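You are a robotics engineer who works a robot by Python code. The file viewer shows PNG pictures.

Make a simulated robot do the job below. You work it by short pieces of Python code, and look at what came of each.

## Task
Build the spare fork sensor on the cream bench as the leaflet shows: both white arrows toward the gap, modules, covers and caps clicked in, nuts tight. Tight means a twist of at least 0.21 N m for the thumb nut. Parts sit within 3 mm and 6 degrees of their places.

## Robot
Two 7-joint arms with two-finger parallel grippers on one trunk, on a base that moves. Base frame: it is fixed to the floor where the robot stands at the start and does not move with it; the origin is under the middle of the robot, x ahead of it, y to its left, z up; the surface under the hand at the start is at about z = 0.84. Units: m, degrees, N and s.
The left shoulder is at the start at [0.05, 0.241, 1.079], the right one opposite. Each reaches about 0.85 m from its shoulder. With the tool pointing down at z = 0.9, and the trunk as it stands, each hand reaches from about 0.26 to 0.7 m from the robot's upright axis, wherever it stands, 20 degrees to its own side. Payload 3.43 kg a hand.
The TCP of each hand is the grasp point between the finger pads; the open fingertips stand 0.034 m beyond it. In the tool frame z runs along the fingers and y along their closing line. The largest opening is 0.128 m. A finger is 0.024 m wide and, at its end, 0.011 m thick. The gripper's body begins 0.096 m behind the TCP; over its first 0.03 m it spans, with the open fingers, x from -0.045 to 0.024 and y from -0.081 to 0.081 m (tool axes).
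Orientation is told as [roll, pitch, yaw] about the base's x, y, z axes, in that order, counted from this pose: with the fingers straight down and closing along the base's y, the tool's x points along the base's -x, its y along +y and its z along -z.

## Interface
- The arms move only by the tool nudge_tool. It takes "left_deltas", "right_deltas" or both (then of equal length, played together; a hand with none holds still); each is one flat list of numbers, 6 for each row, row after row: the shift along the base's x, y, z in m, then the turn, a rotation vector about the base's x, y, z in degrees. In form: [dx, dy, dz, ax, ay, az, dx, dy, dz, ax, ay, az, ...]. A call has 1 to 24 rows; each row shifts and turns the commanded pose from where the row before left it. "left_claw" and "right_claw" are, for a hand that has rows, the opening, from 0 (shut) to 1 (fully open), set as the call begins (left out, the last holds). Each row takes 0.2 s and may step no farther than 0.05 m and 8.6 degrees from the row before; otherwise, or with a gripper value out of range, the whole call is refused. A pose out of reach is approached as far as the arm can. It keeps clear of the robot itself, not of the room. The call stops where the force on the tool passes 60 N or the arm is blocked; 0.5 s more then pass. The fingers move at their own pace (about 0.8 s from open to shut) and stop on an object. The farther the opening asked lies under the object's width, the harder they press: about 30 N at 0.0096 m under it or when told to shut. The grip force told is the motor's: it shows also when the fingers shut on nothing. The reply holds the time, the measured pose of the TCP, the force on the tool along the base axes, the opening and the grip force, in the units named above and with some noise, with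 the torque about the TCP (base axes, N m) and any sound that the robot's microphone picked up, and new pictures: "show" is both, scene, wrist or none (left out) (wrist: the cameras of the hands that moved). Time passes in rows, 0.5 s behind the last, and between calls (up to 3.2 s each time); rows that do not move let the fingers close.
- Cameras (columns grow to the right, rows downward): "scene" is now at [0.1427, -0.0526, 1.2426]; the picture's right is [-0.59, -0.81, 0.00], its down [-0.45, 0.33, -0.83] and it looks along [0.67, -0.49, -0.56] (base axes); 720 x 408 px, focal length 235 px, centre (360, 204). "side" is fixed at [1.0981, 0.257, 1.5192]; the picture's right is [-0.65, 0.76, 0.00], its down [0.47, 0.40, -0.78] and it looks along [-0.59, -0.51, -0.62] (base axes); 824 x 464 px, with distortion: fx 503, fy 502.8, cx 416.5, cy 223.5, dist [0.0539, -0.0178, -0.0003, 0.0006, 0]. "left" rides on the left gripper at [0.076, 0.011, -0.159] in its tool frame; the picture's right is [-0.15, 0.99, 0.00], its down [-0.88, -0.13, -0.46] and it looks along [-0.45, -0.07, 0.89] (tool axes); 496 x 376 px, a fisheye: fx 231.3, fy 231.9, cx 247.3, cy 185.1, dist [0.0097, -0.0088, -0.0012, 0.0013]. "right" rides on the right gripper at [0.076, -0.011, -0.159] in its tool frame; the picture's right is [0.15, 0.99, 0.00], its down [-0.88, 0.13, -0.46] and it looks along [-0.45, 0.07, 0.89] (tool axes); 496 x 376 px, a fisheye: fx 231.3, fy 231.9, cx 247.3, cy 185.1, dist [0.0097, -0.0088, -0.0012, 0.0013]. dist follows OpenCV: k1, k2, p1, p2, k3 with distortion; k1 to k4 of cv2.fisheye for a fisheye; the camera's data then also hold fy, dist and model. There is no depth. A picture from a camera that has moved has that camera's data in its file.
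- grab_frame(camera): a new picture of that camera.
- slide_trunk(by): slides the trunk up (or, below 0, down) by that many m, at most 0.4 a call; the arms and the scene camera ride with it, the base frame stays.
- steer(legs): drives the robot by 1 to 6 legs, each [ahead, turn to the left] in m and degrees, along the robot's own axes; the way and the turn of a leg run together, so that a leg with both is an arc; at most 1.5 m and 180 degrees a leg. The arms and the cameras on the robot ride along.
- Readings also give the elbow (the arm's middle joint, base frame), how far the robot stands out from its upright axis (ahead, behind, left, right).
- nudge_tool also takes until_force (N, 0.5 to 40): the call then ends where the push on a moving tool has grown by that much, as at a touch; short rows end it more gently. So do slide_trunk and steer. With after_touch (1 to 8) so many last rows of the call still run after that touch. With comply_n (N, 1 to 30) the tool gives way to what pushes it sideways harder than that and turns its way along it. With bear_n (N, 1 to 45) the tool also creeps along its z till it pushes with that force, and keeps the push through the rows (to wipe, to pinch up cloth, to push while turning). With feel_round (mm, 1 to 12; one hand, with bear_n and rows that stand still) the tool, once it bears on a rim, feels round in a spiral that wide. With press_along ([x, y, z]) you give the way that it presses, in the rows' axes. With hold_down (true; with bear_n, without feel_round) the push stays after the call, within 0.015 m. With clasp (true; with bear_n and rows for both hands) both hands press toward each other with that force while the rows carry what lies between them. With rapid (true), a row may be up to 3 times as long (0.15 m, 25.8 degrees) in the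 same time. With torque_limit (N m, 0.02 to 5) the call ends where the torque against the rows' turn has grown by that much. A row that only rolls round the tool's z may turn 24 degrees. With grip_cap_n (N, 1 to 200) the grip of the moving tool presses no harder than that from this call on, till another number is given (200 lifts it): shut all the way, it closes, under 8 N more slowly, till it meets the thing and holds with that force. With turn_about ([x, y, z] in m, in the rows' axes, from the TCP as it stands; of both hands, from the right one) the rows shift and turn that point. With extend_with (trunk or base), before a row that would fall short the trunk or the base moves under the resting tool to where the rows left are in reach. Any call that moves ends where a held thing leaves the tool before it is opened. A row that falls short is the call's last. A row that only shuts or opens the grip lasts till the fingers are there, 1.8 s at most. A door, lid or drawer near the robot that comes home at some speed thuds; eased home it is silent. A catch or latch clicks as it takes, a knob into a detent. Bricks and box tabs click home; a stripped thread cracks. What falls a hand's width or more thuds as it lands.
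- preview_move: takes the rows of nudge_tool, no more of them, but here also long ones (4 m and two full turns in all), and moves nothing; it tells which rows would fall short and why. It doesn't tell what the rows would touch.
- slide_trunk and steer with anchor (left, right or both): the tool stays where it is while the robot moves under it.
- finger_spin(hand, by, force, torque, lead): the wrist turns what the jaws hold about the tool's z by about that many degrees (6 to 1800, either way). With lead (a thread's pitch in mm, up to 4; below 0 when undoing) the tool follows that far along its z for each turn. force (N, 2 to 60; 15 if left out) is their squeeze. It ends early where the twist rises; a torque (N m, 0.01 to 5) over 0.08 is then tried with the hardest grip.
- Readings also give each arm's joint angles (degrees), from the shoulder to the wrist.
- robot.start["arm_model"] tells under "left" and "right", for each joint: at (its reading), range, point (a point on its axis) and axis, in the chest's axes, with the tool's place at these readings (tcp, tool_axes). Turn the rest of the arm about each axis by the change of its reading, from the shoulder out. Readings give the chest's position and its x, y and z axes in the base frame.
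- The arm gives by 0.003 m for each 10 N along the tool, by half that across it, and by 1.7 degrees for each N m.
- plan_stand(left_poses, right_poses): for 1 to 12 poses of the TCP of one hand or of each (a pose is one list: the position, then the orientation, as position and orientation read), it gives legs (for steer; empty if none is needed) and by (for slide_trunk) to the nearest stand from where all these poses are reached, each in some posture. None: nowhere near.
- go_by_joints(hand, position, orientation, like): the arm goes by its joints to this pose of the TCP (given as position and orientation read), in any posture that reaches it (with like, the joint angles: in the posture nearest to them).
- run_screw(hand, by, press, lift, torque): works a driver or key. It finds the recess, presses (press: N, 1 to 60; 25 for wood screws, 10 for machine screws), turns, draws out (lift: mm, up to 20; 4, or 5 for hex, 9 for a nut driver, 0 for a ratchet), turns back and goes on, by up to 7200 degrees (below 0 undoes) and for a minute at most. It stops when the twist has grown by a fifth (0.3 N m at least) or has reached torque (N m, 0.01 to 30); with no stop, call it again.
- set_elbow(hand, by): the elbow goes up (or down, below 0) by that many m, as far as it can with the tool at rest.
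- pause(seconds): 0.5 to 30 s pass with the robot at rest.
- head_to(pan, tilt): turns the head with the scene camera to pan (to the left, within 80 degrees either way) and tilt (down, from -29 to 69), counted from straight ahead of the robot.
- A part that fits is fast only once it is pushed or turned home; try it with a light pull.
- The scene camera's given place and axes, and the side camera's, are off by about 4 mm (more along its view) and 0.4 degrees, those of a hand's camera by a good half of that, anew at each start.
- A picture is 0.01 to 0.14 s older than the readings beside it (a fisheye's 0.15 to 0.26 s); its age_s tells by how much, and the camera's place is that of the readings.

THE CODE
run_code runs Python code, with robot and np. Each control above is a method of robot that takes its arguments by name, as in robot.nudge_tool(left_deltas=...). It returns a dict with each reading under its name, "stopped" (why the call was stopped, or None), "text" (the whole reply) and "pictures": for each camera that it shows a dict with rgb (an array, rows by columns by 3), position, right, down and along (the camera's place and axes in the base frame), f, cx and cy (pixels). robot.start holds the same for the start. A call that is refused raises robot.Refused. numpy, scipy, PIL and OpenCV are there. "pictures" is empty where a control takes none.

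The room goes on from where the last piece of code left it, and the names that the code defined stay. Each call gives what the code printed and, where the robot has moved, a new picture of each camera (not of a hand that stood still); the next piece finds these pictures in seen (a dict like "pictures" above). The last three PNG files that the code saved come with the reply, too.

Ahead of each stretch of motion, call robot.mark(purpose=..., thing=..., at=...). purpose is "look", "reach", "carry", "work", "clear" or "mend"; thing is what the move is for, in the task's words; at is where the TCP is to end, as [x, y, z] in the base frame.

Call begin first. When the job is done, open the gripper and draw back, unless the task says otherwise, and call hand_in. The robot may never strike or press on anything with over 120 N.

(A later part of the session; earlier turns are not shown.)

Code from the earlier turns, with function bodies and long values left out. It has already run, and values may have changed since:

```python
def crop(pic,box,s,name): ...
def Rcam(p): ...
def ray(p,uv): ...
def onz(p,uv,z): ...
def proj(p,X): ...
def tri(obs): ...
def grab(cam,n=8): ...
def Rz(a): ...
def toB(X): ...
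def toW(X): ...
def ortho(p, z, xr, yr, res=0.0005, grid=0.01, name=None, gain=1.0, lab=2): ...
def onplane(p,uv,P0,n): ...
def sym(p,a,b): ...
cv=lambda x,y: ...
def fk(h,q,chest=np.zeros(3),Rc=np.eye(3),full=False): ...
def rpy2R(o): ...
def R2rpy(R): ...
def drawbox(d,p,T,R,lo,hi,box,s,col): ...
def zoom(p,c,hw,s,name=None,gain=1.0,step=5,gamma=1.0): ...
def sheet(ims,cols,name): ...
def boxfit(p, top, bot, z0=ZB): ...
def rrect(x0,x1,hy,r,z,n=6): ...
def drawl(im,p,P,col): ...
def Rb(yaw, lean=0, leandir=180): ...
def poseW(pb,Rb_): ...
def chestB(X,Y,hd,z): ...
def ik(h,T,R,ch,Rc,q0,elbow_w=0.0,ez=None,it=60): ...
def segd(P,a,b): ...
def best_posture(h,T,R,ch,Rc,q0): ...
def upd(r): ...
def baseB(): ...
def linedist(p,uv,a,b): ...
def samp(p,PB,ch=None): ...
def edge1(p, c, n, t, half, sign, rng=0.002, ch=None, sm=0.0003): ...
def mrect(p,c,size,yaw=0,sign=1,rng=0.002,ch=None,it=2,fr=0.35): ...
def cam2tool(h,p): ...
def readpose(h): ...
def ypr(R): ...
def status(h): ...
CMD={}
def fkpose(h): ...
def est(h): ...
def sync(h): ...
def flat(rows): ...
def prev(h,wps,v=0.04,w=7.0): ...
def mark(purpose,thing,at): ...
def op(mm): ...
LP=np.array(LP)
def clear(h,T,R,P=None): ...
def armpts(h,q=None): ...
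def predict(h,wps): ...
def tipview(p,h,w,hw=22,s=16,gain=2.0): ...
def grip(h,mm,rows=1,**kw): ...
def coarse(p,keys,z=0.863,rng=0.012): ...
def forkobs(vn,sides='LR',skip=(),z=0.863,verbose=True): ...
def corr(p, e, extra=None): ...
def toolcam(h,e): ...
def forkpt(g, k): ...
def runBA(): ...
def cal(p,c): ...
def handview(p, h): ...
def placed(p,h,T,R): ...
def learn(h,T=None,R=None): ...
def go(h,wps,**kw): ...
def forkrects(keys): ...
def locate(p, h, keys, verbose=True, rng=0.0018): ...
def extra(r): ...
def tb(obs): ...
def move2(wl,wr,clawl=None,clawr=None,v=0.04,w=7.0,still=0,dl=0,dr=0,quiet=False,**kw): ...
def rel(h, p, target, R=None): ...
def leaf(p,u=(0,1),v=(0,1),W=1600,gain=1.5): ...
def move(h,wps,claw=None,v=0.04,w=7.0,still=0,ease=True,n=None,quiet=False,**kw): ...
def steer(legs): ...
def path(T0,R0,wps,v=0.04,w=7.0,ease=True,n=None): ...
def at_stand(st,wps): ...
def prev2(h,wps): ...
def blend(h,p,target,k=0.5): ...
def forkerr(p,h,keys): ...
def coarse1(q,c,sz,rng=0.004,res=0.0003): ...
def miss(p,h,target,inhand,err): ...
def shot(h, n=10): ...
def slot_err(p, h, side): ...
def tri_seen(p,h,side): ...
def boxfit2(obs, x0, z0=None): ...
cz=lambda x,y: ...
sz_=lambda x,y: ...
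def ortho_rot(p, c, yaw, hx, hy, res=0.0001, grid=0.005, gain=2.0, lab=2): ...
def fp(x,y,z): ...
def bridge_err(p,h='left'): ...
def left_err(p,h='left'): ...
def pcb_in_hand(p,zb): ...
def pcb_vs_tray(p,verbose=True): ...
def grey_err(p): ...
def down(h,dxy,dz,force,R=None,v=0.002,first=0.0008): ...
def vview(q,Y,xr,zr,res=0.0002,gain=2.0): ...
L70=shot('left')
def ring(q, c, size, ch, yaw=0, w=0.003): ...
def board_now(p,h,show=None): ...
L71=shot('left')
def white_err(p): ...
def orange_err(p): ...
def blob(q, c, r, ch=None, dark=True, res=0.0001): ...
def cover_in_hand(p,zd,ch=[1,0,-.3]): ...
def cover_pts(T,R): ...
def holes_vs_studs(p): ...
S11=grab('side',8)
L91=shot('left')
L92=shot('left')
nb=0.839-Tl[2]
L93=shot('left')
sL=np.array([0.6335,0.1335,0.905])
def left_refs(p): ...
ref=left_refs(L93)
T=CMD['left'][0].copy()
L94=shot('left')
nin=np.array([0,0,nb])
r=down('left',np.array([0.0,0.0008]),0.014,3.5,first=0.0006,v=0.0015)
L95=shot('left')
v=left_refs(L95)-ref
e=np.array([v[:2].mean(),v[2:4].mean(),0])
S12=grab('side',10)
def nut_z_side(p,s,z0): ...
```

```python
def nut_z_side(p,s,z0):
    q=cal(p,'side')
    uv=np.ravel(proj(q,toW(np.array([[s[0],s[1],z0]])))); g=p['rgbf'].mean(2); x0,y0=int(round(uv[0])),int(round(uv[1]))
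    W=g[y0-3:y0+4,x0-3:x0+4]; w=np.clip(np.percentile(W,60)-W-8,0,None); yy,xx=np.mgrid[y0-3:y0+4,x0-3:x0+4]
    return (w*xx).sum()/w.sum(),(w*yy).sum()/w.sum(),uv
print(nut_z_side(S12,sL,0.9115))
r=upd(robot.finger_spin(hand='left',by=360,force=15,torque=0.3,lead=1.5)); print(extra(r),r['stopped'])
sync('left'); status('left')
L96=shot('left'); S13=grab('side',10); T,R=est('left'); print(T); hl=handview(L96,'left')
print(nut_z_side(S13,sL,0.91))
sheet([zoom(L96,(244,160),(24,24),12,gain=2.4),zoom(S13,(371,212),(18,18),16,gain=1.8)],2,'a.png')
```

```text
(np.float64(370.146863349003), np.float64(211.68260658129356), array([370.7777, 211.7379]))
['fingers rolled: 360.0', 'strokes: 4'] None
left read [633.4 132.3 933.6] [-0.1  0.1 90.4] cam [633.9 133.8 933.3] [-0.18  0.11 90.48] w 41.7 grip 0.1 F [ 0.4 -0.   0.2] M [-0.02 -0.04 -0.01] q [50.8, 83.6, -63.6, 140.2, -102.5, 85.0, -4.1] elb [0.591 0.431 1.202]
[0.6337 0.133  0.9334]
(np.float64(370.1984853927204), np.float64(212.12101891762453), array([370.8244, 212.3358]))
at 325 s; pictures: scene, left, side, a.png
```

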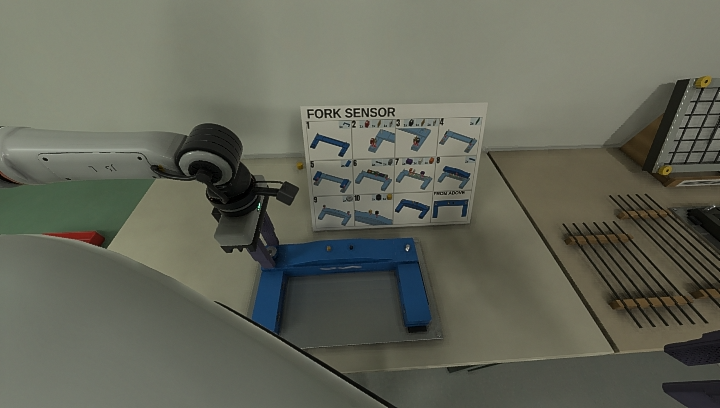

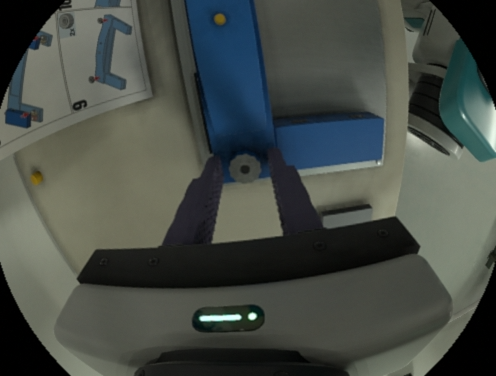

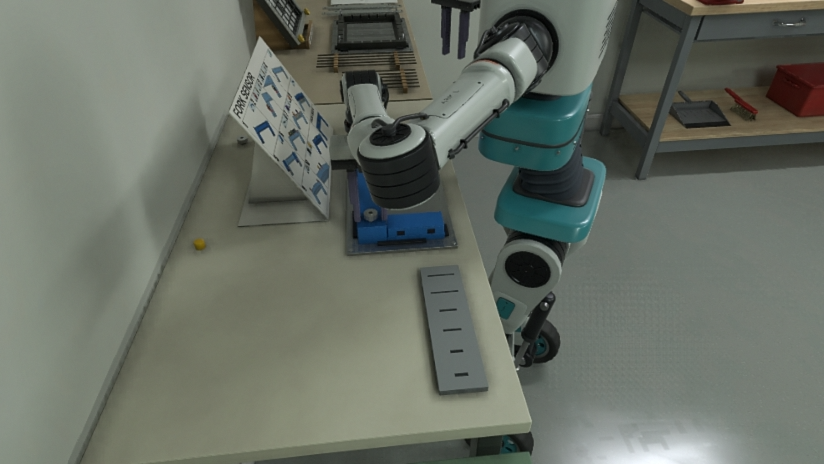

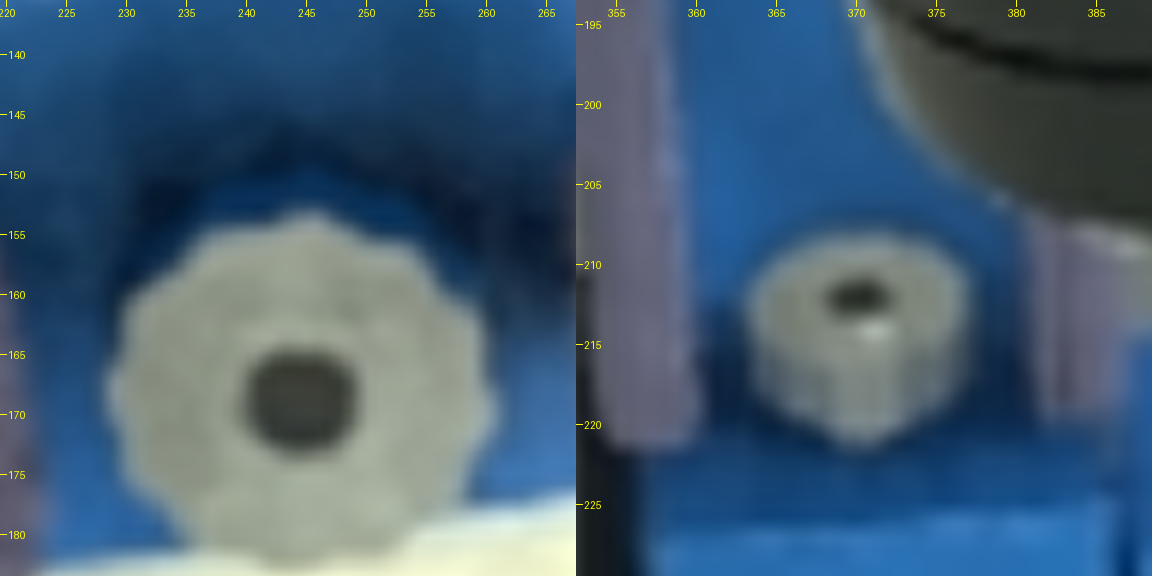

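```python
r=upd(robot.finger_spin(hand='left',by=1800,force=15,torque=0.32,lead=1.25)); print(extra(r),r['stopped'])
sync('left'); status('left')
L97=shot('left'); S14=grab('side',10); T,R=est('left'); print(T)
print(nut_z_side(S14,sL,0.904))
sheet([zoom(L97,(244,160),(24,24),12,gain=2.4),zoom(S14,(371,214),(18,18),16,gain=1.8)],2,'a.png')
```

```text
['fingers rolled: 1040.0', 'strokes: 7'] None
left read [634.4 131.8 928.9] [  0.    0.9 -50.3] cam [634.5 132.7 930.6] [  0.05   0.98 -50.34] w 41.7 grip 0.1 F [ 0.1 -0.8  0. ] M [-0.   -0.01  0.01] q [29.1, 79.7, -40.8, 139.2, -103.8, 90.3, -145.9] elb [0.588 0.427 1.174]
[0.6344 0.1323 0.9298]
(np.float64(369.7154189390183), np.float64(214.37977193852257), array([371.0102, 214.7163]))
at 385 s; pictures: scene, left, side, a.png
```

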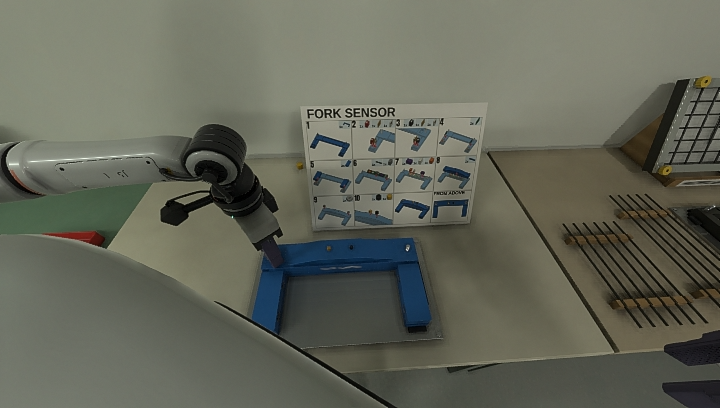

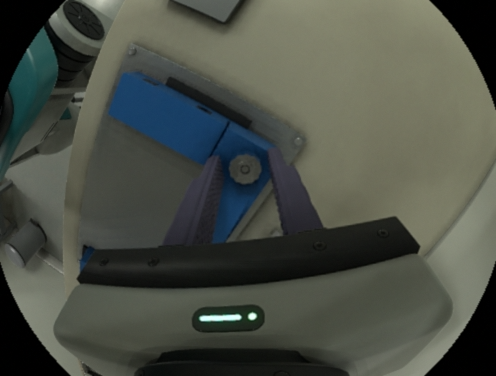

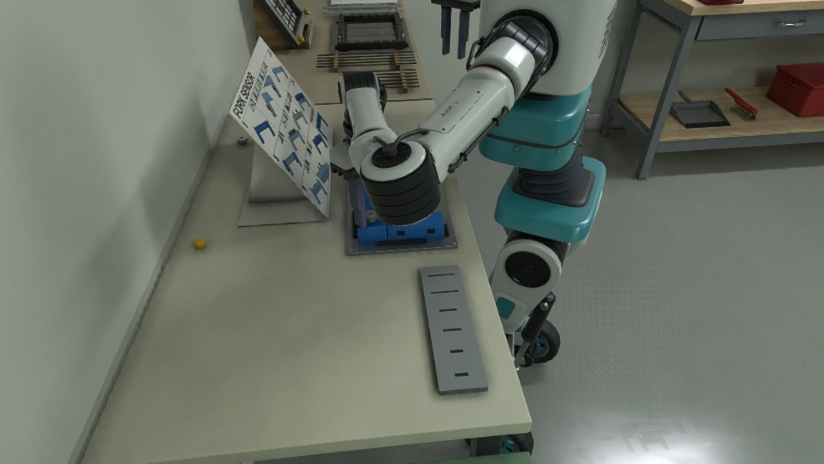

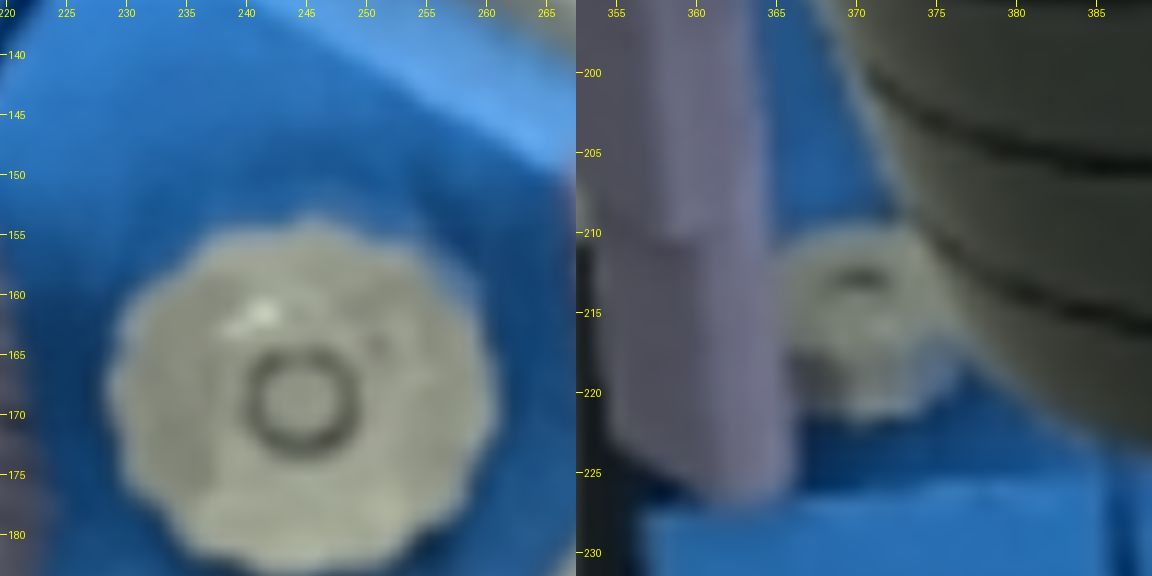

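```python
print(r['text'][:1500])
r=upd(robot.finger_spin(hand='left',by=1800,force=15,torque=0.32,lead=1.25)); print(extra(r),r['stopped'])
sync('left'); status('left')
L98=shot('left'); S15=grab('side',10); T,R=est('left'); print(T)
sheet([zoom(L98,(244,160),(24,24),12,gain=2.4),zoom(S15,(371,214),(18,18),16,gain=1.8)],2,'a.png')
```

```text
clock: 384.9
left_position: [0.5503, -0.342, 0.9289]
left_orientation: [0.0, 0.9, -93.9]
left_wrist_force: [-0.5, -0.6, 0.0]
left_mean force: [-0.02, 0.06, -0.19]
left_ft_torque: [-0.01, -0.01, 0.01]
left_width: 0.0417
left_finger_force: 0.1
left_joint angles: [29.1, 79.7, -40.8, 139.2, -103.8, 90.3, -145.9]
left_elbow: [0.7199, -0.0962, 1.1743]
right_position: [-0.0153, -0.5747, 1.0508]
right_orientation: [0.1, 0.2, -178.3]
right_wrist_force: [0.8, -0.4, -0.1]
right_mean force: [0.16, 0.04, -0.01]
right_ft_torque: [-0.03, 0.01, 0.01]
right_width: 0.041
right_finger_force: 0.0
right_joint angles: [110.9, 74.0, -99.9, 129.2, -79.1, 94.2, -19.5]
right_elbow: [-0.2938, -0.4644, 1.2605]
trunk travel left (down, up): [-0.396, 0.005]
robot x, y, heading: [0.1746, -0.1661, -72.7]
stands out: [0.405, 0.28, 0.61, 0.597]
chest position: [0.1723, -0.1646, 1.2254]
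chest axes: [[0.2939, -0.9558, 0.0], [0.9558, 0.2939, 0.0], [0.0, 0.0, 1.0]]
head pan, tilt: [25.9, 50.1]
stops so far: 1
fingers rolled: 1040.0
strokes: 7
['fingers rolled: 472.0', 'strokes: 5', 'stopped: the twist at the wrist rose to the torque asked for'] the twist at the wrist rose to the torque asked for
left read [636.6 132.8 928.8] [ 0.4  0.3 14.2] cam [635.4 133.1 929.5] [ 0.33  0.3  14.17] w 41.5 grip 0.1 F [-0.3  0.3 -0.3] M [0.01 0.01 0.02] q [25.0, 79.6, -36.6, 139.2, -104.3, 90.2, -81.9] elb [0.587 0.426 1.168]
[0.636  0.133  0.9292]
at 430 s; pictures: scene, left, side, a.png
```

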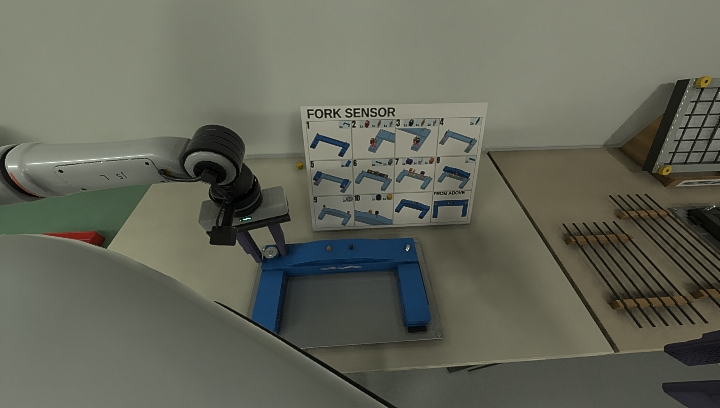

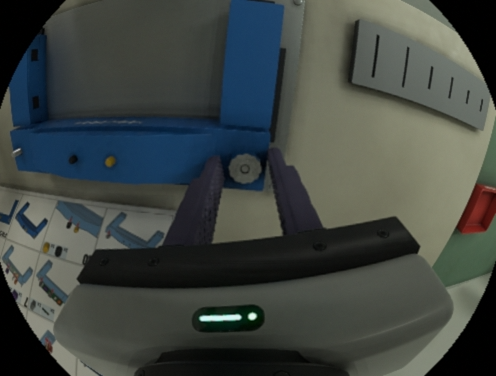

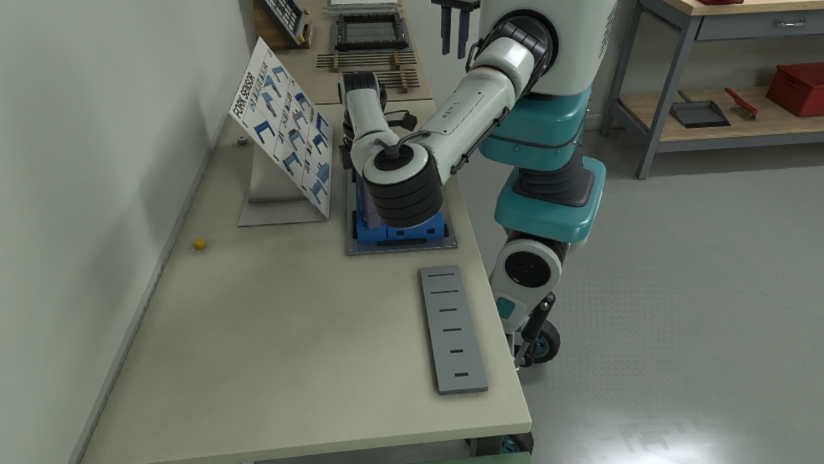

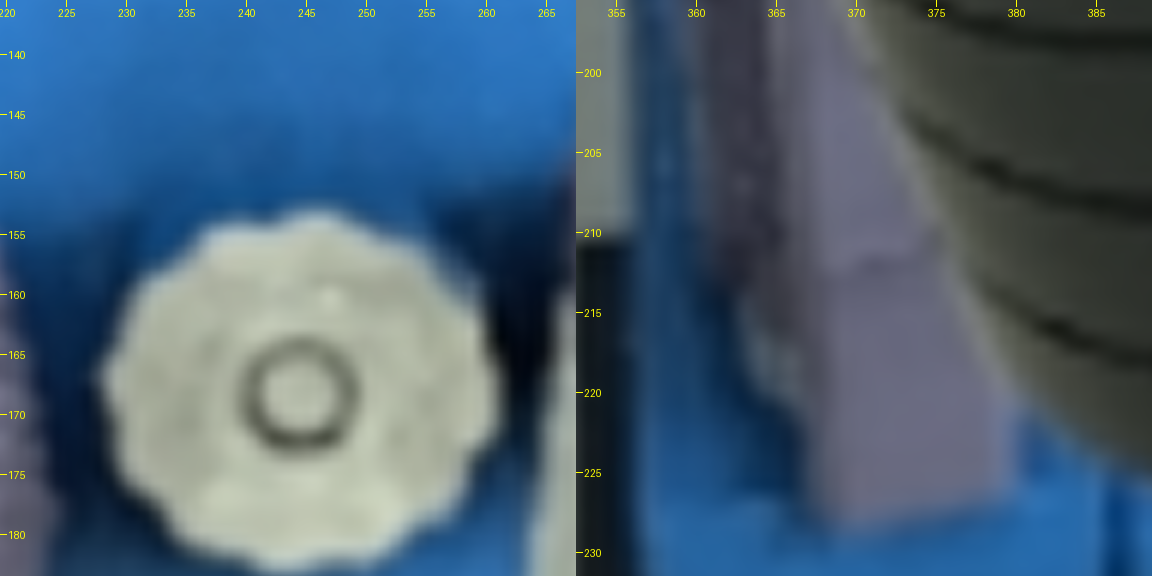

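```python
for z in(0.853,0.855):
    print(z,[ (lambda b:((b[0]*1e3).round(1),round(b[1]*1e3,1)))(blob(cal(p,'left'),[0.9837,0.1205,z],0.009,[1,.3,-1.3],dark=False,res=0.0002)) for p in(L91,L92)])
ims=[ortho_rot(cal(p,h),[0.9837,0.1205,0.855],0,0.02,0.02,0.0001,0.005,1.8) for p,h in((L91,'left'),(L92,'left'),(L71,'left'),(S15,'side'),(L94,'left'),(L70,'left'))]
sheet(ims,3,'a.png')
yc=np.array([0.9837,0.1205,0.848]); Ry=Rb(5,8,185); Ty=yc-Ry[:,2]*0.0295; print(Ty)
T=CMD['left'][0].copy()
wl=[([T[0],T[1],0.965],None),([0.72,0.19,0.975],Rb(8,3,185)),([0.88,0.21,0.955],Ry),([0.965,0.165,0.93],None),(Ty+[-0.003,0.002,0.04],None),(Ty+[0,0,0.022],None)]
rows,pq=path(*CMD['left'],wl+[(Ty,None)],0.025,7)
for a,b in pq[::2]+[pq[-1]]: print(a.round(3),clear('left',a,b))
prev('left',wl+[(Ty,None)]); predict('left',[([0.88,0.21,0.955],Ry),(Ty,Ry)])
```

```text
0.853 [(array([981.6, 121.3, 853. ]), np.float64(20.1)), (array([982.2, 120.4, 853. ]), np.float64(20.5))]
0.855 [(array([981.1, 121.6, 855. ]), np.float64(20.0)), (array([981.7, 120.8, 855. ]), np.float64(20.3))]
[0.9796 0.1201 0.8772]
[0.636 0.133 0.948] {'body': (147, 361), 'motor': (153, 353), 'cam': 275, 'wrist': 224}
[0.646 0.142 0.97 ] {'body': (153, 355), 'motor': (160, 345), 'cam': 282, 'wrist': 232}
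[0.694 0.178 0.974] {'body': (130, 313), 'motor': (150, 300), 'cam': 260, 'wrist': 216}
[0.741 0.195 0.974] {'body': (108, 271), 'motor': (139, 256), 'cam': 235, 'wrist': 197}
[0.789 0.203 0.97 ] {'body': (88, 226), 'motor': (131, 210), 'cam': 206, 'wrist': 176}
[0.839 0.208 0.962] {'body': (82, 180), 'motor': (129, 164), 'cam': 179, 'wrist': 159}
[0.886 0.21  0.954] {'body': (80, 136), 'motor': (128, 120), 'cam': 157, 'wrist': 149}
[0.934 0.193 0.942] {'body': (64, 88), 'motor': (117, 71), 'cam': 124, 'wrist': 134}
[0.966 0.162 0.929] {'body': (59, 55), 'motor': (109, 39), 'cam': 91, 'wrist': 117}
[0.978 0.121 0.912] {'body': (67, 44), 'motor': (99, 27), 'cam': 50, 'wrist': 91}
[0.98  0.12  0.877] {'body': (86, 42), 'motor': (117, 26), 'cam': 52, 'wrist': 88}
[0.98  0.12  0.877] {'body': (86, 42), 'motor': (117, 26), 'cam': 52, 'wrist': 88}
every row is in reach
[0.88  0.21  0.955] [  46.   73.  -42.   93. -108.   90. -132.] 0.0 [0.617 0.399 1.163] {'body': (80, 142), 'motor': (129, 125), 'cam': 160, 'wrist': 150, 'forearm': 173}
[0.98  0.12  0.877] [  72.   48.  -79.   53. -104.   75. -139.] 0.0 [0.692 0.269 1.16 ] {'body': (86, 42), 'motor': (117, 26), 'cam': 52, 'wrist': 88, 'forearm': 84}
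at 430 s; pictures: scene, side, a.png
```

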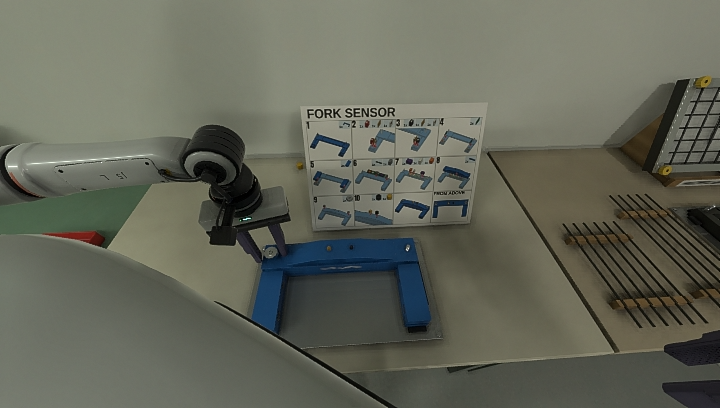

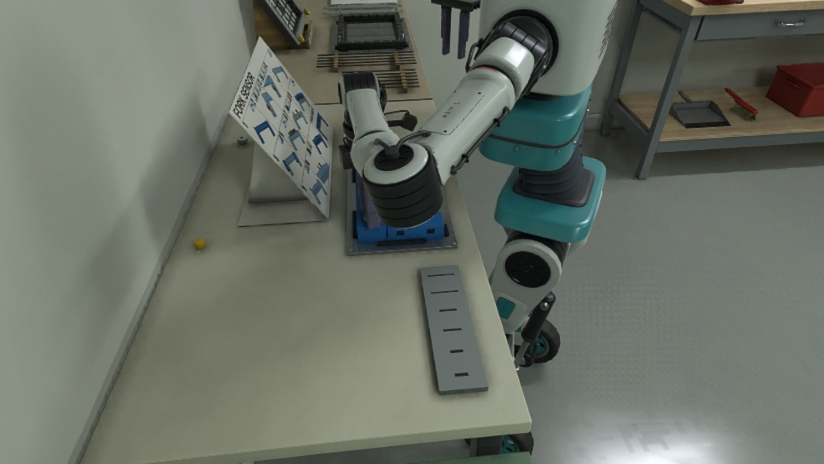

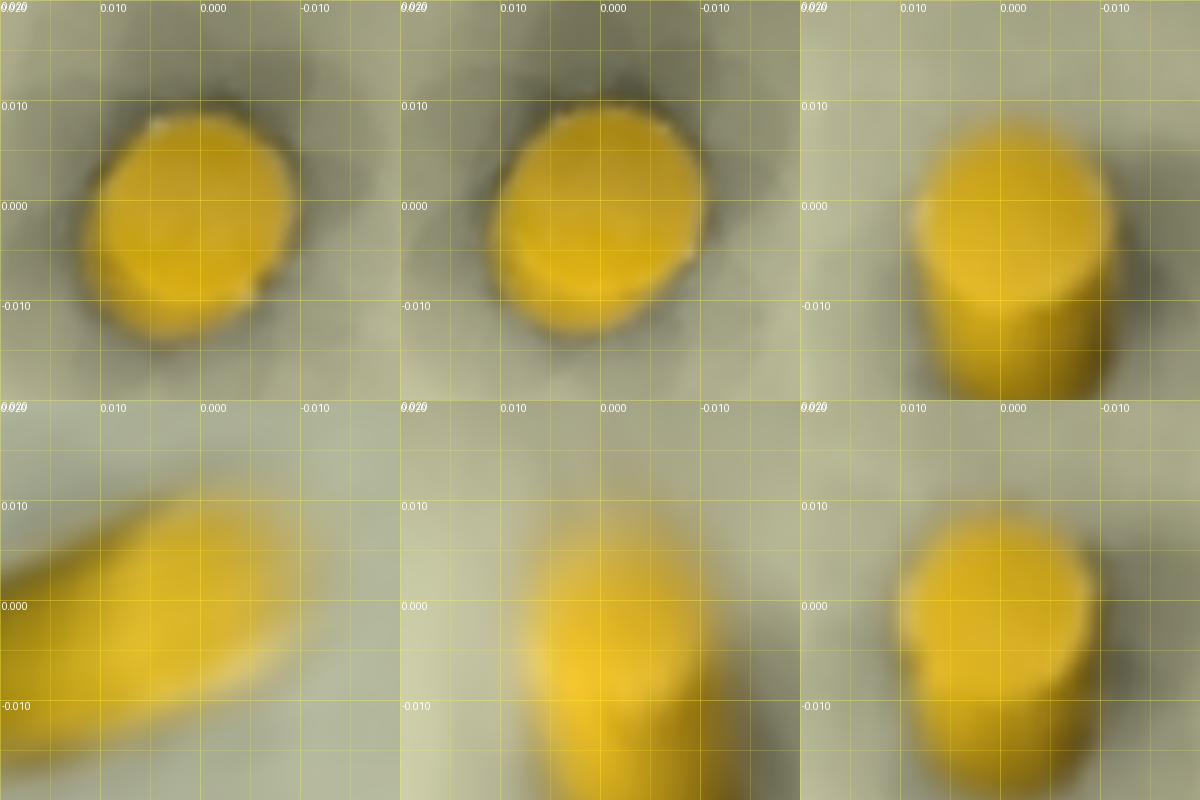

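```python
yc=np.array([0.9833,0.1203,0.848]); Ty=yc-Ry[:,2]*0.0295
wl=[([T[0],T[1],0.965],None),([0.72,0.19,0.975],Rb(8,3,185)),([0.88,0.21,0.955],Ry),([0.965,0.165,0.93],None),(Ty+[-0.003,0.002,0.04],None),(Ty+[0,0,0.022],None)]
mark('reach','yellow cap',Ty)
r=move('left',wl,claw=op(34),v=0.035,still=2)
L99=shot('left'); S16=grab('side',12); C18=grab('scene',12); q=cal(L99,'left'); print(cam2tool('left',L99)[0])
sheet([ortho_rot(q,[yc[0],yc[1],z],0,0.025,0.025,0.0001,0.005,1.8) for z in(0.854,0.839)]+[zoom(S16,(371,220),(14,14),18,gain=1.8),zoom(S11,(207,282),(14,14),18,gain=1.6)],2,'a.png')
```

```text
cmd [979.2 119.9 899.2] [-0. -8.  5.] rows 17
left read [978.9 121.1 899.8] [ 0.  -7.8  5.2] cam [977.  120.4 900.9] [ 0.08 -7.87  5.27] w 34.3 grip 0.0 F [0.8 0.3 0. ] M [-0.01  0.01 -0.02] q [58.7, 42.6, -43.2, 55.5, -126.9, 89.4, -143.9] elb [0.679 0.258 1.116]
[0.978  0.1207 0.9003]
at 433 s; pictures: scene, left, side, a.png
```

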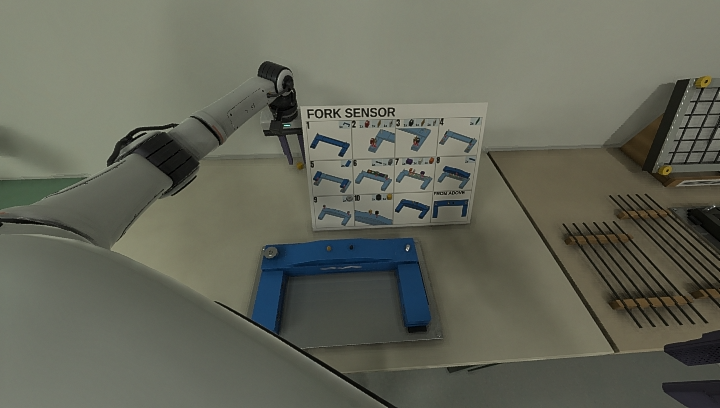

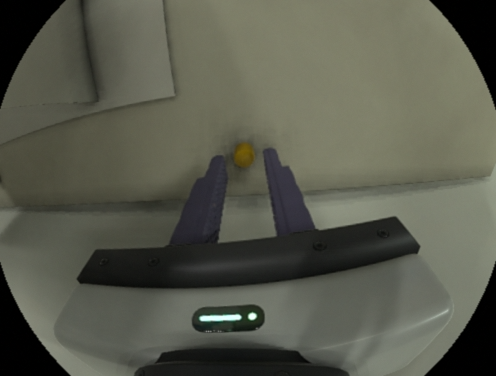

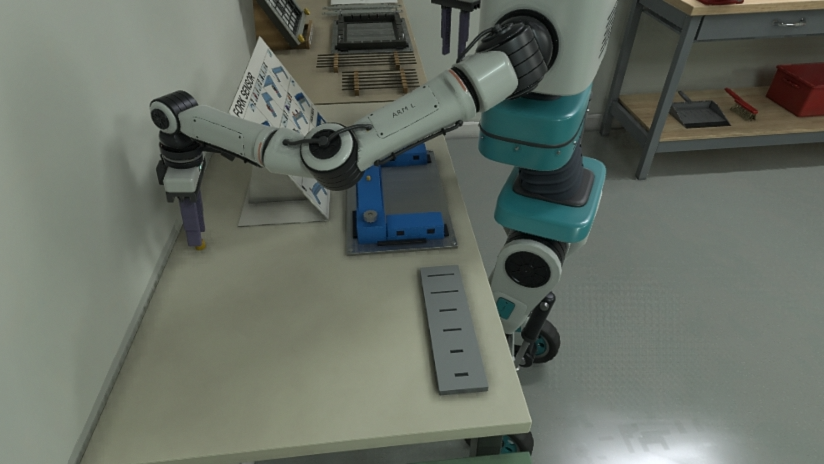

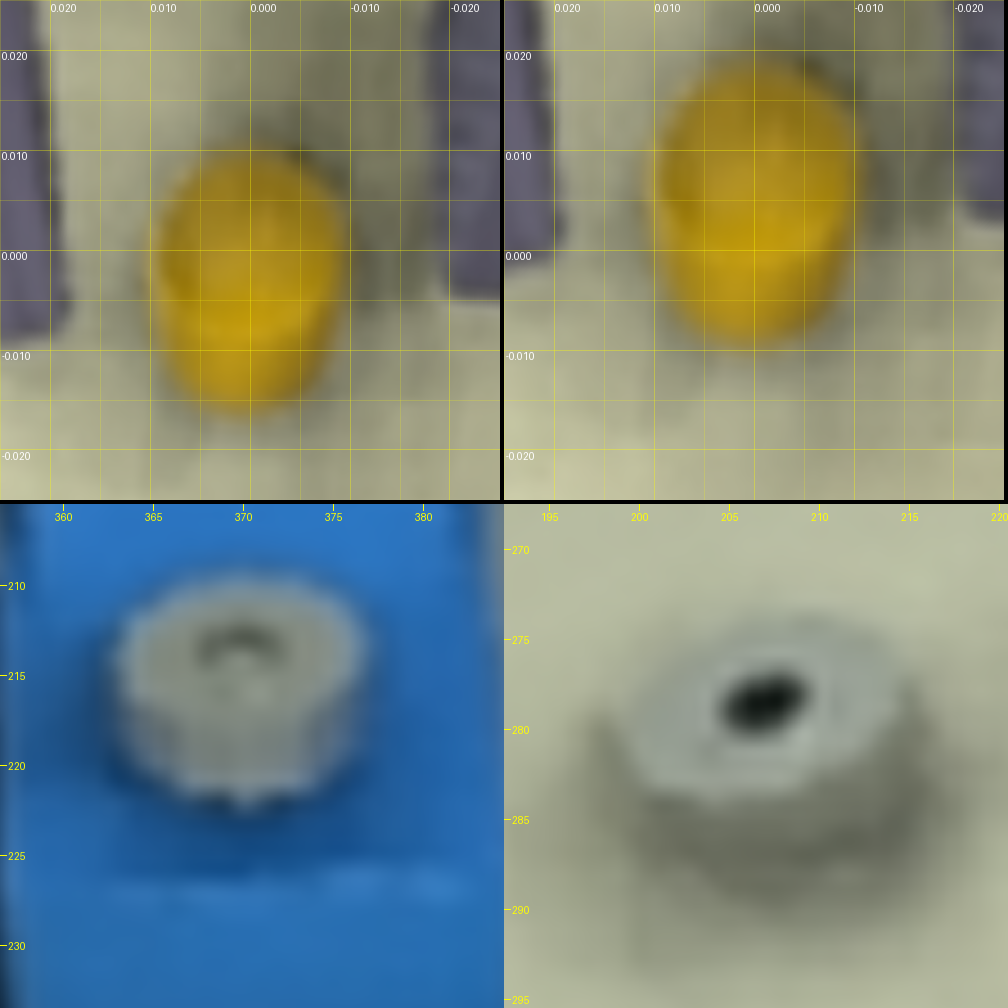

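```python
qs=cal(S16,'side')
def z_at(q,uv,Y):
    d=toB(ray(q,uv)[0]); P=toB(q['position']); t=(Y-P[1])/d[1]; return (P+d*t).round(4)
print('nut top',z_at(qs,(370.0,214.0),0.1335),'deck end',z_at(qs,(371,226.0),0.1535),'nut on bench',z_at(qs,(206.9,278.5),0.2343))
r=move('left',[(Ty+[0.0005,-0.0004,0.012],None),(Ty+[0.0005,-0.0004,-0.0003],None)],v=0.012,claw=op(30),quiet=True)
r=grip('left',5,rows=3)
L100=shot('left'); Tl,Rl=est('left'); print(Tl,ypr(Rl)); q=cal(L100,'left')
sheet([ortho_rot(q,[yc[0],yc[1],z],5,0.02,0.02,0.00008,0.005,2.2) for z in(0.854,0.839)],2,'a.png')
```

```text
nut top [0.6354 0.1335 0.906 ] deck end [0.6349 0.1535 0.891 ] nut on bench [0.9418 0.2343 0.8565]
left read [978.9 121.7 875.4] [ 0.  -7.8  5.2] cam [977.9 120.1 877.2] [ 0.1  -7.78  5.24] w 18.9 grip 29.7 F [ 0.1 -0.4 -0.2] M [-0.01 -0.02  0.  ] q [57.2, 41.8, -43.9, 53.5, -127.0, 86.4, -144.4] elb [0.677 0.252 1.105]
[0.9784 0.1209 0.8763] [ 0.05 -7.79  5.22]
at 436 s; pictures: scene, left, side, a.png
```

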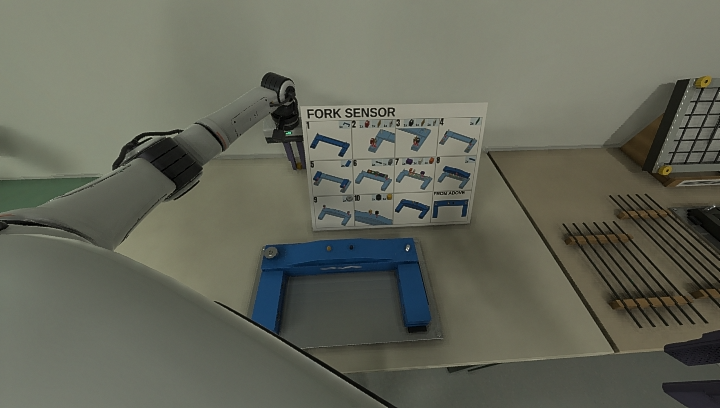

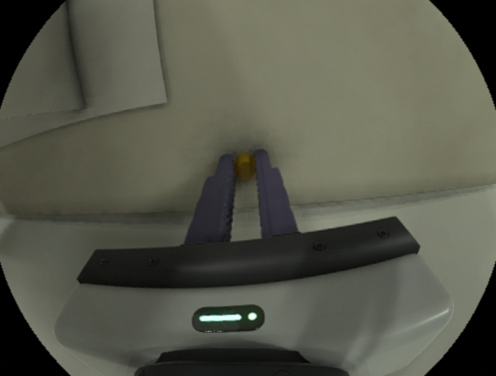

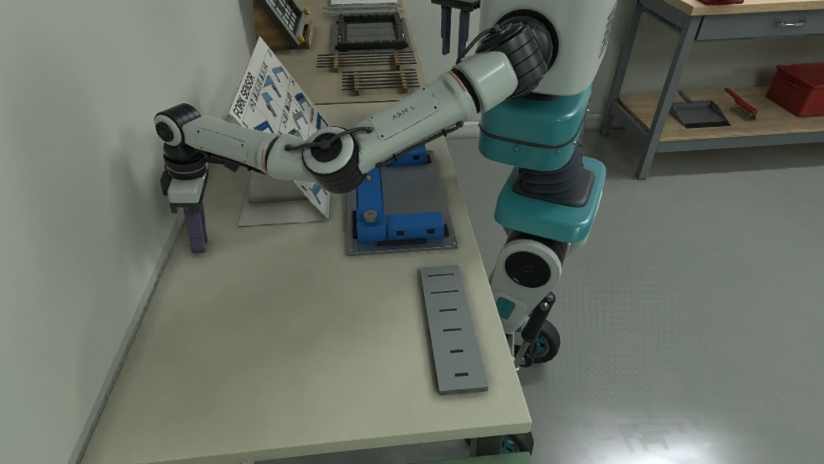

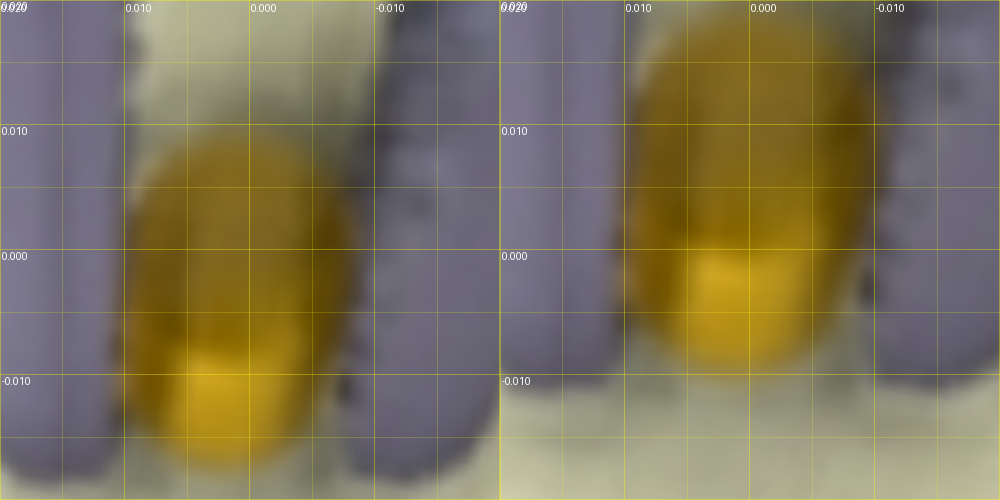

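```python
ycb=Rl.T@(np.array([0.9829,0.1214,0.839])-Tl); print(ycb)
for k in sorted([k for k in globals() if k[0]=='R' and k[1:].isdigit() and int(k[1:])<10],key=lambda s:int(s[1:])):
    try: T,R=cam2tool('right',globals()[k]); print(k,T.round(4),ypr(R))
    except Exception as e_: print(k,e_)
print(LP.shape,LP.min(0),LP.max(0))
import matplotlib; matplotlib.use('Agg')
```

```text
[0.0005 0.     0.0376]
R0 [0.4139 0.1565 1.1342] [ 0.  -0.  43.6]
R1 [ 0.6481 -0.177   1.1321] [-0.01 -0.07 -0.72]
R2 [ 0.6478 -0.1777  1.2769] [ 0.    0.08 -0.74]
R3 [0.6804 0.0593 1.2777] [ 0.05  0.03 30.94]
R4 [ 0.9645 -0.0812  1.1322] [0.21 0.14 0.28]
R5 [ 0.9907 -0.0865  0.9781] [-0.21 -0.26 -0.23]
R6 [ 0.9757 -0.0867  0.907 ] [ -0.03  -0.03 -37.99]
R7 [ 0.9767 -0.0835  0.8888] [  0.12  -0.05 -38.42]
R8 [ 0.9766 -0.0834  0.8887] [  0.11  -0.07 -38.4 ]
R9 [0.5143 0.1282 0.9688] [ -0.22   0.23 -90.08]
(8580, 3) [ 0.729 -0.36   0.843] [0.909 0.06  1.105]
Traceback (most recent call last):
  File "code160", line 6, in <module>
    import matplotlib; matplotlib.use('Agg')
    ^^^^^^^^^^^^^^^^^
ModuleNotFoundError: No module named 'matplotlib'
at 436 s; pictures: none, as the robot has not moved
```

```python
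print([ (j['range']) for j in robot.start['arm_model']['right']['joints']] if 'joints' in robot.start['arm_model']['right'] else robot.start['arm_model']['right'])
print(armpts('right').round(3)); print(armpts('left').round(3))
```

```text
{'at': [124.7, 34.63, -83.51, 88.64, -59.53, 115.16, -117.31], 'range': [[-66.0, 170.0], [-23.0, 147.0], [-147.0, 147.0], [2.0, 144.0], [-164.0, 164.0], [-115.0, 115.0], [-172.0, 172.0]], 'point': [[0.05, -0.1767, 0.0], [0.05, -0.2411, 0.0], [0.1129, -0.294, 0.0436], [0.2677, -0.401, 0.1535], [0.3209, -0.3356, 0.2035], [0.4058, -0.1716, 0.2903], [0.4058, -0.1716, 0.2353]], 'axis': [[0.0, -1.0, 0.0], [0.5693, 0.0, -0.8221], [0.6764, -0.5683, 0.4685], [-0.6185, -0.0929, 0.7803], [0.4159, 0.8038, 0.4254], [-0.8883, 0.4593, 0.0004], [-0.0003, 0.0004, -1.0]], 'slides': [False, False, False, False, False, False, False], 'tcp': [0.4057, -0.1715, 0.0543], 'tool_axes': [[-1.0, 0.0006, 0.0003], [0.0006, 1.0, 0.0004], [-0.0003, 0.0004, -1.0]]}
[[ 0.195 -0.179  1.225]
 [ 0.164 -0.235  1.225]
 [ 0.141 -0.325  1.235]
 [ 0.107 -0.539  1.259]
 [ 0.201 -0.515  1.27 ]
 [ 0.384 -0.426  1.286]
 [ 0.384 -0.426  1.231]]
[[0.368 0.129 1.225]
 [0.4   0.185 1.225]
 [0.481 0.211 1.188]
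 [0.679 0.254 1.107]
 [0.771 0.22  1.101]
 [0.946 0.117 1.11 ]
 [0.954 0.117 1.056]]
at 436 s; pictures: none, as the robot has not moved
```

```python
def virt(st,T,R,ez=None,q0=(85,25,-105,35,-80,75,-140),h='right',zc=1.225):
    Rc=Rz(np.radians(st[2])); ch=np.array([st[0],st[1],zc])+Rc@[-0.002,0,0]
    q,e=ik(h,np.array(T),R,ch,Rc,q0,200 if ez else 0,ez,100); P=fk(h,q,ch,Rc,True)[2]
    return q.round(),round(e,1),P[3].round(3),round(np.linalg.norm(P[5]-P[1]),3),clear(h,np.array(T),R,P)
print('before',virt((0.243,0,31),[0.9766,-0.0834,0.8888],Rb(-38.4),1.2))
n2=np.array([0.9716,-0.309])
for st in((0.241,0,30.3),(0.241,-0.15,30.3),(0.241,-0.28,30.3)):
    for ez in(1.19,1.22,1.26):
        print(st,ez,virt(st,[n2[0],n2[1],0.879],Rb(-35),ez))
for lean in(15,25):
    R=Rb(-90,lean,-90); T=np.r_[n2,0.85]-R[:,2]*0.029
    for st in((0.241,0,30.3),(0.241,-0.2,30.3),(0.241,-0.3,30.3)):
        print(lean,st,virt(st,T,R,1.21,q0=(85,25,-105,35,-80,75,-90)))
sheet([zoom(S16,(250,110),(60,80),6,gain=1.6),zoom(C18,(460,165),(60,80),6,gain=1.8)],2,'a.png')
```

```text
before (array([  86.,   40., -107.,   41.,  -77.,   75., -111.]), np.float64(0.0), array([ 0.716, -0.214,  1.2  ]), np.float64(0.585), {'body': (59, 1), 'motor': (107, 14), 'cam': 21, 'wrist': 96, 'forearm': 46})
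(0.241, 0, 30.3) 1.19 (array([  79.,   60.,  -99.,   37.,  -78.,   75., -139.]), np.float64(0.0), array([ 0.681, -0.321,  1.19 ]), np.float64(0.591), {'body': (61, 8), 'motor': (98, 18), 'cam': 20, 'wrist': 91, 'forearm': 32})
(0.241, 0, 30.3) 1.22 (array([  93.,   56., -136.,   37.,  -52.,   67., -142.]), np.float64(0.0), array([ 0.69 , -0.306,  1.22 ]), np.float64(0.591), {'body': (61, 8), 'motor': (98, 18), 'cam': 20, 'wrist': 91, 'forearm': 41})
(0.241, 0, 30.3) 1.26 (array([  96.,   55., -145.,   38.,  -45.,   65., -143.]), np.float64(1.8), array([ 0.691, -0.302,  1.23 ]), np.float64(0.589), {'body': (61, 8), 'motor': (98, 18), 'cam': 20, 'wrist': 91, 'forearm': 44})
(0.241, -0.15, 30.3) 1.19 (array([  82.,   49.,  -99.,   45.,  -83.,   75., -119.]), np.float64(0.0), array([ 0.701, -0.417,  1.19 ]), np.float64(0.579), {'body': (61, 8), 'motor': (98, 18), 'cam': 20, 'wrist': 91, 'forearm': 34})
(0.241, -0.15, 30.3) 1.22 (array([  92.,   46., -125.,   45.,  -64.,   68., -121.]), np.float64(0.0), array([ 0.707, -0.405,  1.22 ]), np.float64(0.579), {'body': (61, 8), 'motor': (98, 18), 'cam': 20, 'wrist': 91, 'forearm': 43})
(0.241, -0.15, 30.3) 1.26 (array([  98.,   42., -145.,   46.,  -47.,   62., -125.]), np.float64(0.8), array([ 0.71 , -0.387,  1.243]), np.float64(0.578), {'body': (61, 8), 'motor': (98, 18), 'cam': 20, 'wrist': 91, 'forearm': 49})
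(0.241, -0.28, 30.3) 1.19 (array([  84.,   29., -109.,   31.,  -74.,   74., -114.]), np.float64(0.0), array([ 0.712, -0.441,  1.19 ]), np.float64(0.598), {'body': (61, 8), 'motor': (98, 18), 'cam': 20, 'wrist': 91, 'forearm': 35})
(0.241, -0.28, 30.3) 1.22 (array([  92.,   24., -145.,   31.,  -39.,   67., -120.]), np.float64(0.1), array([ 0.711, -0.419,  1.219]), np.float64(0.598), {'body': (61, 8), 'motor': (98, 18), 'cam': 20, 'wrist': 91, 'forearm': 43})
(0.241, -0.28, 30.3) 1.26 (array([  93.,   25., -145.,   34.,  -41.,   66., -118.]), np.float64(2.9), array([ 0.712, -0.424,  1.225]), np.float64(0.595), {'body': (61, 8), 'motor': (98, 18), 'cam': 20, 'wrist': 91, 'forearm': 44})
15 (0.241, 0, 30.3) (array([  85.,   54., -145.,   20.,  -18.,   74., -108.]), np.float64(3.0), array([ 0.69 , -0.301,  1.193]), np.float64(0.608), {'body': (53, -1), 'motor': (100, 46), 'cam': 70, 'wrist': 92, 'forearm': 28})
15 (0.241, -0.2, 30.3) (array([  89.,   49., -120.,   44.,  -52.,   63.,  -75.]), np.float64(0.0), array([ 0.704, -0.465,  1.21 ]), np.float64(0.58), {'body': (53, -1), 'motor': (100, 46), 'cam': 70, 'wrist': 92, 'forearm': 53})
15 (0.241, -0.3, 30.3) (array([  89.,   35., -126.,   38.,  -45.,   62.,  -69.]), np.float64(0.0), array([ 0.714, -0.493,  1.21 ]), np.float64(0.59), {'body': (53, -1), 'motor': (100, 46), 'cam': 70, 'wrist': 92, 'forearm': 60})
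25 (0.241, 0, 30.3) (array([  79.,   55., -145.,   14.,   -3.,   79., -115.]), np.float64(15.1), array([ 0.684, -0.309,  1.173]), np.float64(0.61), {'body': (58, -1), 'motor': (111, 46), 'cam': 69, 'wrist': 110, 'forearm': 27})
25 (0.241, -0.2, 30.3) (array([  89.,   50., -129.,   42.,  -30.,   61.,  -88.]), np.float64(0.0), array([ 0.701, -0.474,  1.21 ]), np.float64(0.584), {'body': (58, -1), 'motor': (111, 46), 'cam': 69, 'wrist': 110, 'forearm': 79})
25 (0.241, -0.3, 30.3) (array([  90.,   39., -131.,   40.,  -28.,   57.,  -80.]), np.float64(0.0), array([ 0.713, -0.516,  1.21 ]), np.float64(0.587), {'body': (58, -1), 'motor': (111, 46), 'cam': 69, 'wrist': 110, 'forearm': 89})
at 436 s; pictures: a.png
```

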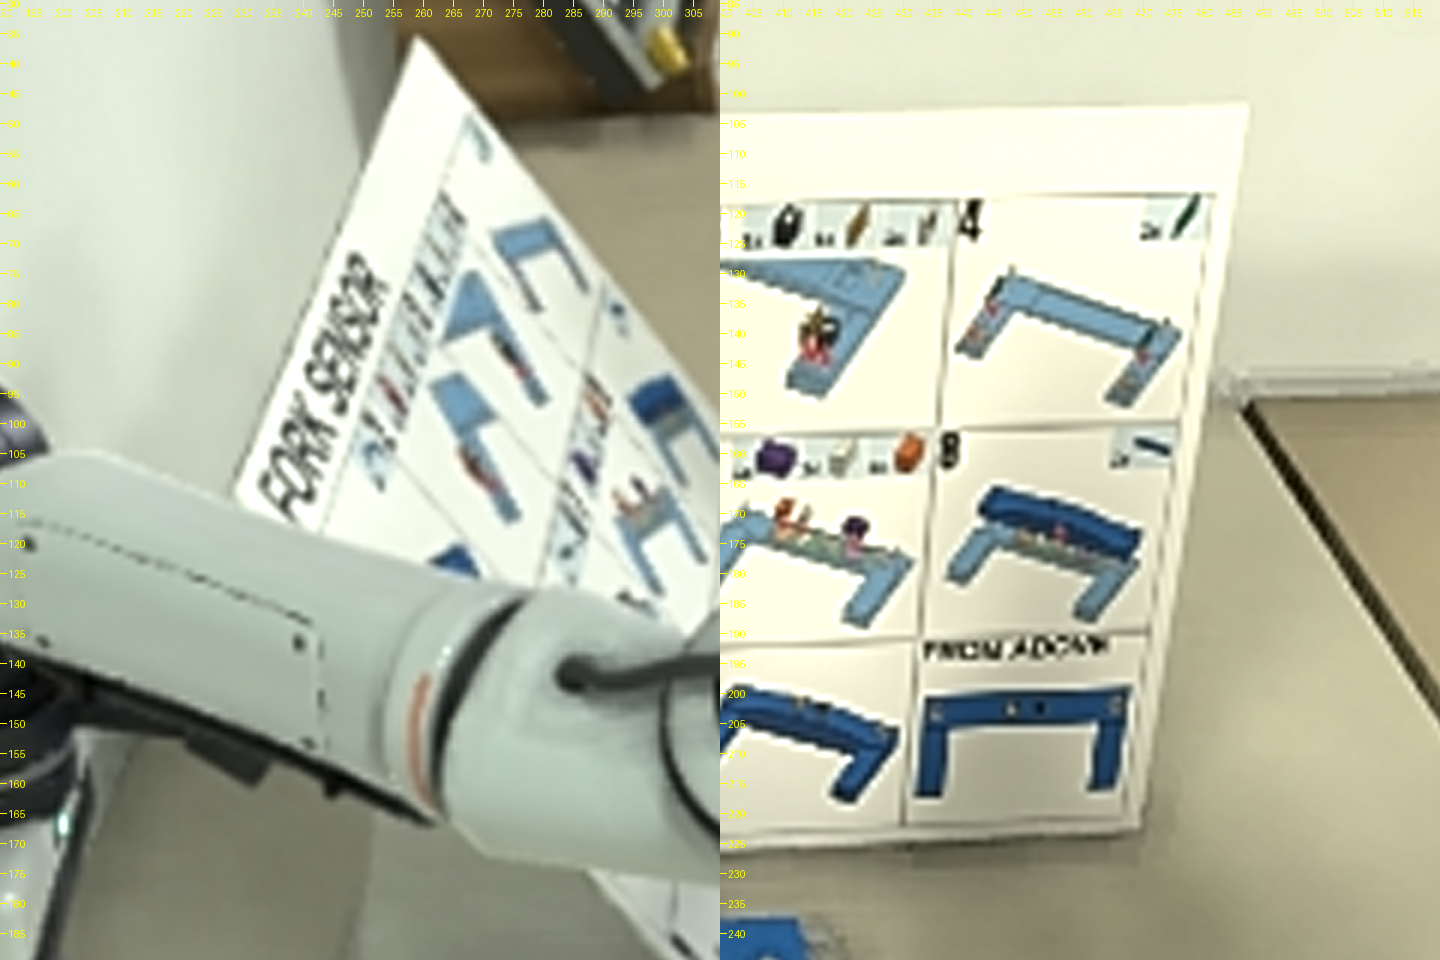

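```python
T=CMD['left'][0].copy()
wl=[(T+[-0.001,0.001,0.03],None),([0.965,0.165,0.93],None),([0.88,0.21,0.955],None),([0.74,0.25,0.985],None),([0.64,0.26,0.99],None)]
wr=[([0.50,-0.42,1.09],Rb(195)),([0.63,-0.39,1.13],Rb(150))]
prev('left',wl); prev('right',wr)
print(virt((0.241,0,30.3),[0.63,-0.39,1.13],Rb(150),1.3,q0=(110,100,-100,100,-80,90,60)))
print(virt((0.241,0,30.3),[0.64,0.26,0.99],Ry,1.2,q0=(80,40,-80,90,-90,90,-140),h='left'))
mark('carry','yellow cap',[0.64,0.26,0.99])
r=move2(wl,wr,v=0.035)
```

```text
left hand would fall short: row 12 (row 12: joint 4 at its end (1 is at the shoulder); short by 0.008 m and 0.0 degrees; the last pose is in reach with the trunk moved by -0.1 m; with extend_with the robot looks for a place from which the rows are in reach)
every row is in reach
(array([ 72., 135., -56., 121., -68., 101.,  52.]), np.float64(0.0), array([ 0.351, -0.481,  1.3  ]), np.float64(0.337), {'body': (231, 354), 'motor': (269, 398), 'cam': 247, 'wrist': 313, 'forearm': 363})
(array([  85.,   18.,  -84.,   93., -101.,   90., -131.]), np.float64(0.0), array([0.379, 0.452, 1.2  ]), np.float64(0.447), {'body': (229, 382), 'motor': (252, 365), 'cam': 358, 'wrist': 319, 'forearm': 356})
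['left hand out of reach, approached as far as the arm can: row 14 (row 14: joint 4 at its end (1 is at the shoulder); short by 0.008 m and 0.0 degrees)']
cmd [640. 260. 990.] [-0. -8.  5.] rows 14
left read [648.5 260.6 989.4] [ 0.  -8.   5.2] cam [646.9 261.  989.1] [ 0.03 -7.94  5.25] w 18.9 grip 30.3 F [ 1.  -0.5 -0.5] M [-0.01  0.01  0.02] q [34.2, 127.5, -54.2, 144.0, -89.5, 54.4, -116.4] elb [0.447 0.453 1.378]
cmd [ 630. -390. 1130.] [  0.   0. 150.] rows 14
right read [ 630.  -388.6 1129.6] [  0.1  -0.1 149.9] cam [ 631.5 -388.3 1129.4] [  0.06  -0.14 149.86] w 41.0 grip 0.0 F [-0.3 -0.3 -0.4] M [-0.01  0.04 -0.01] q [111.9, 25.6, -99.7, 74.5, -71.0, 95.4, 49.0] elb [ 0.344 -0.465  1.331]
at 439 s; pictures: scene, right, left, side
```

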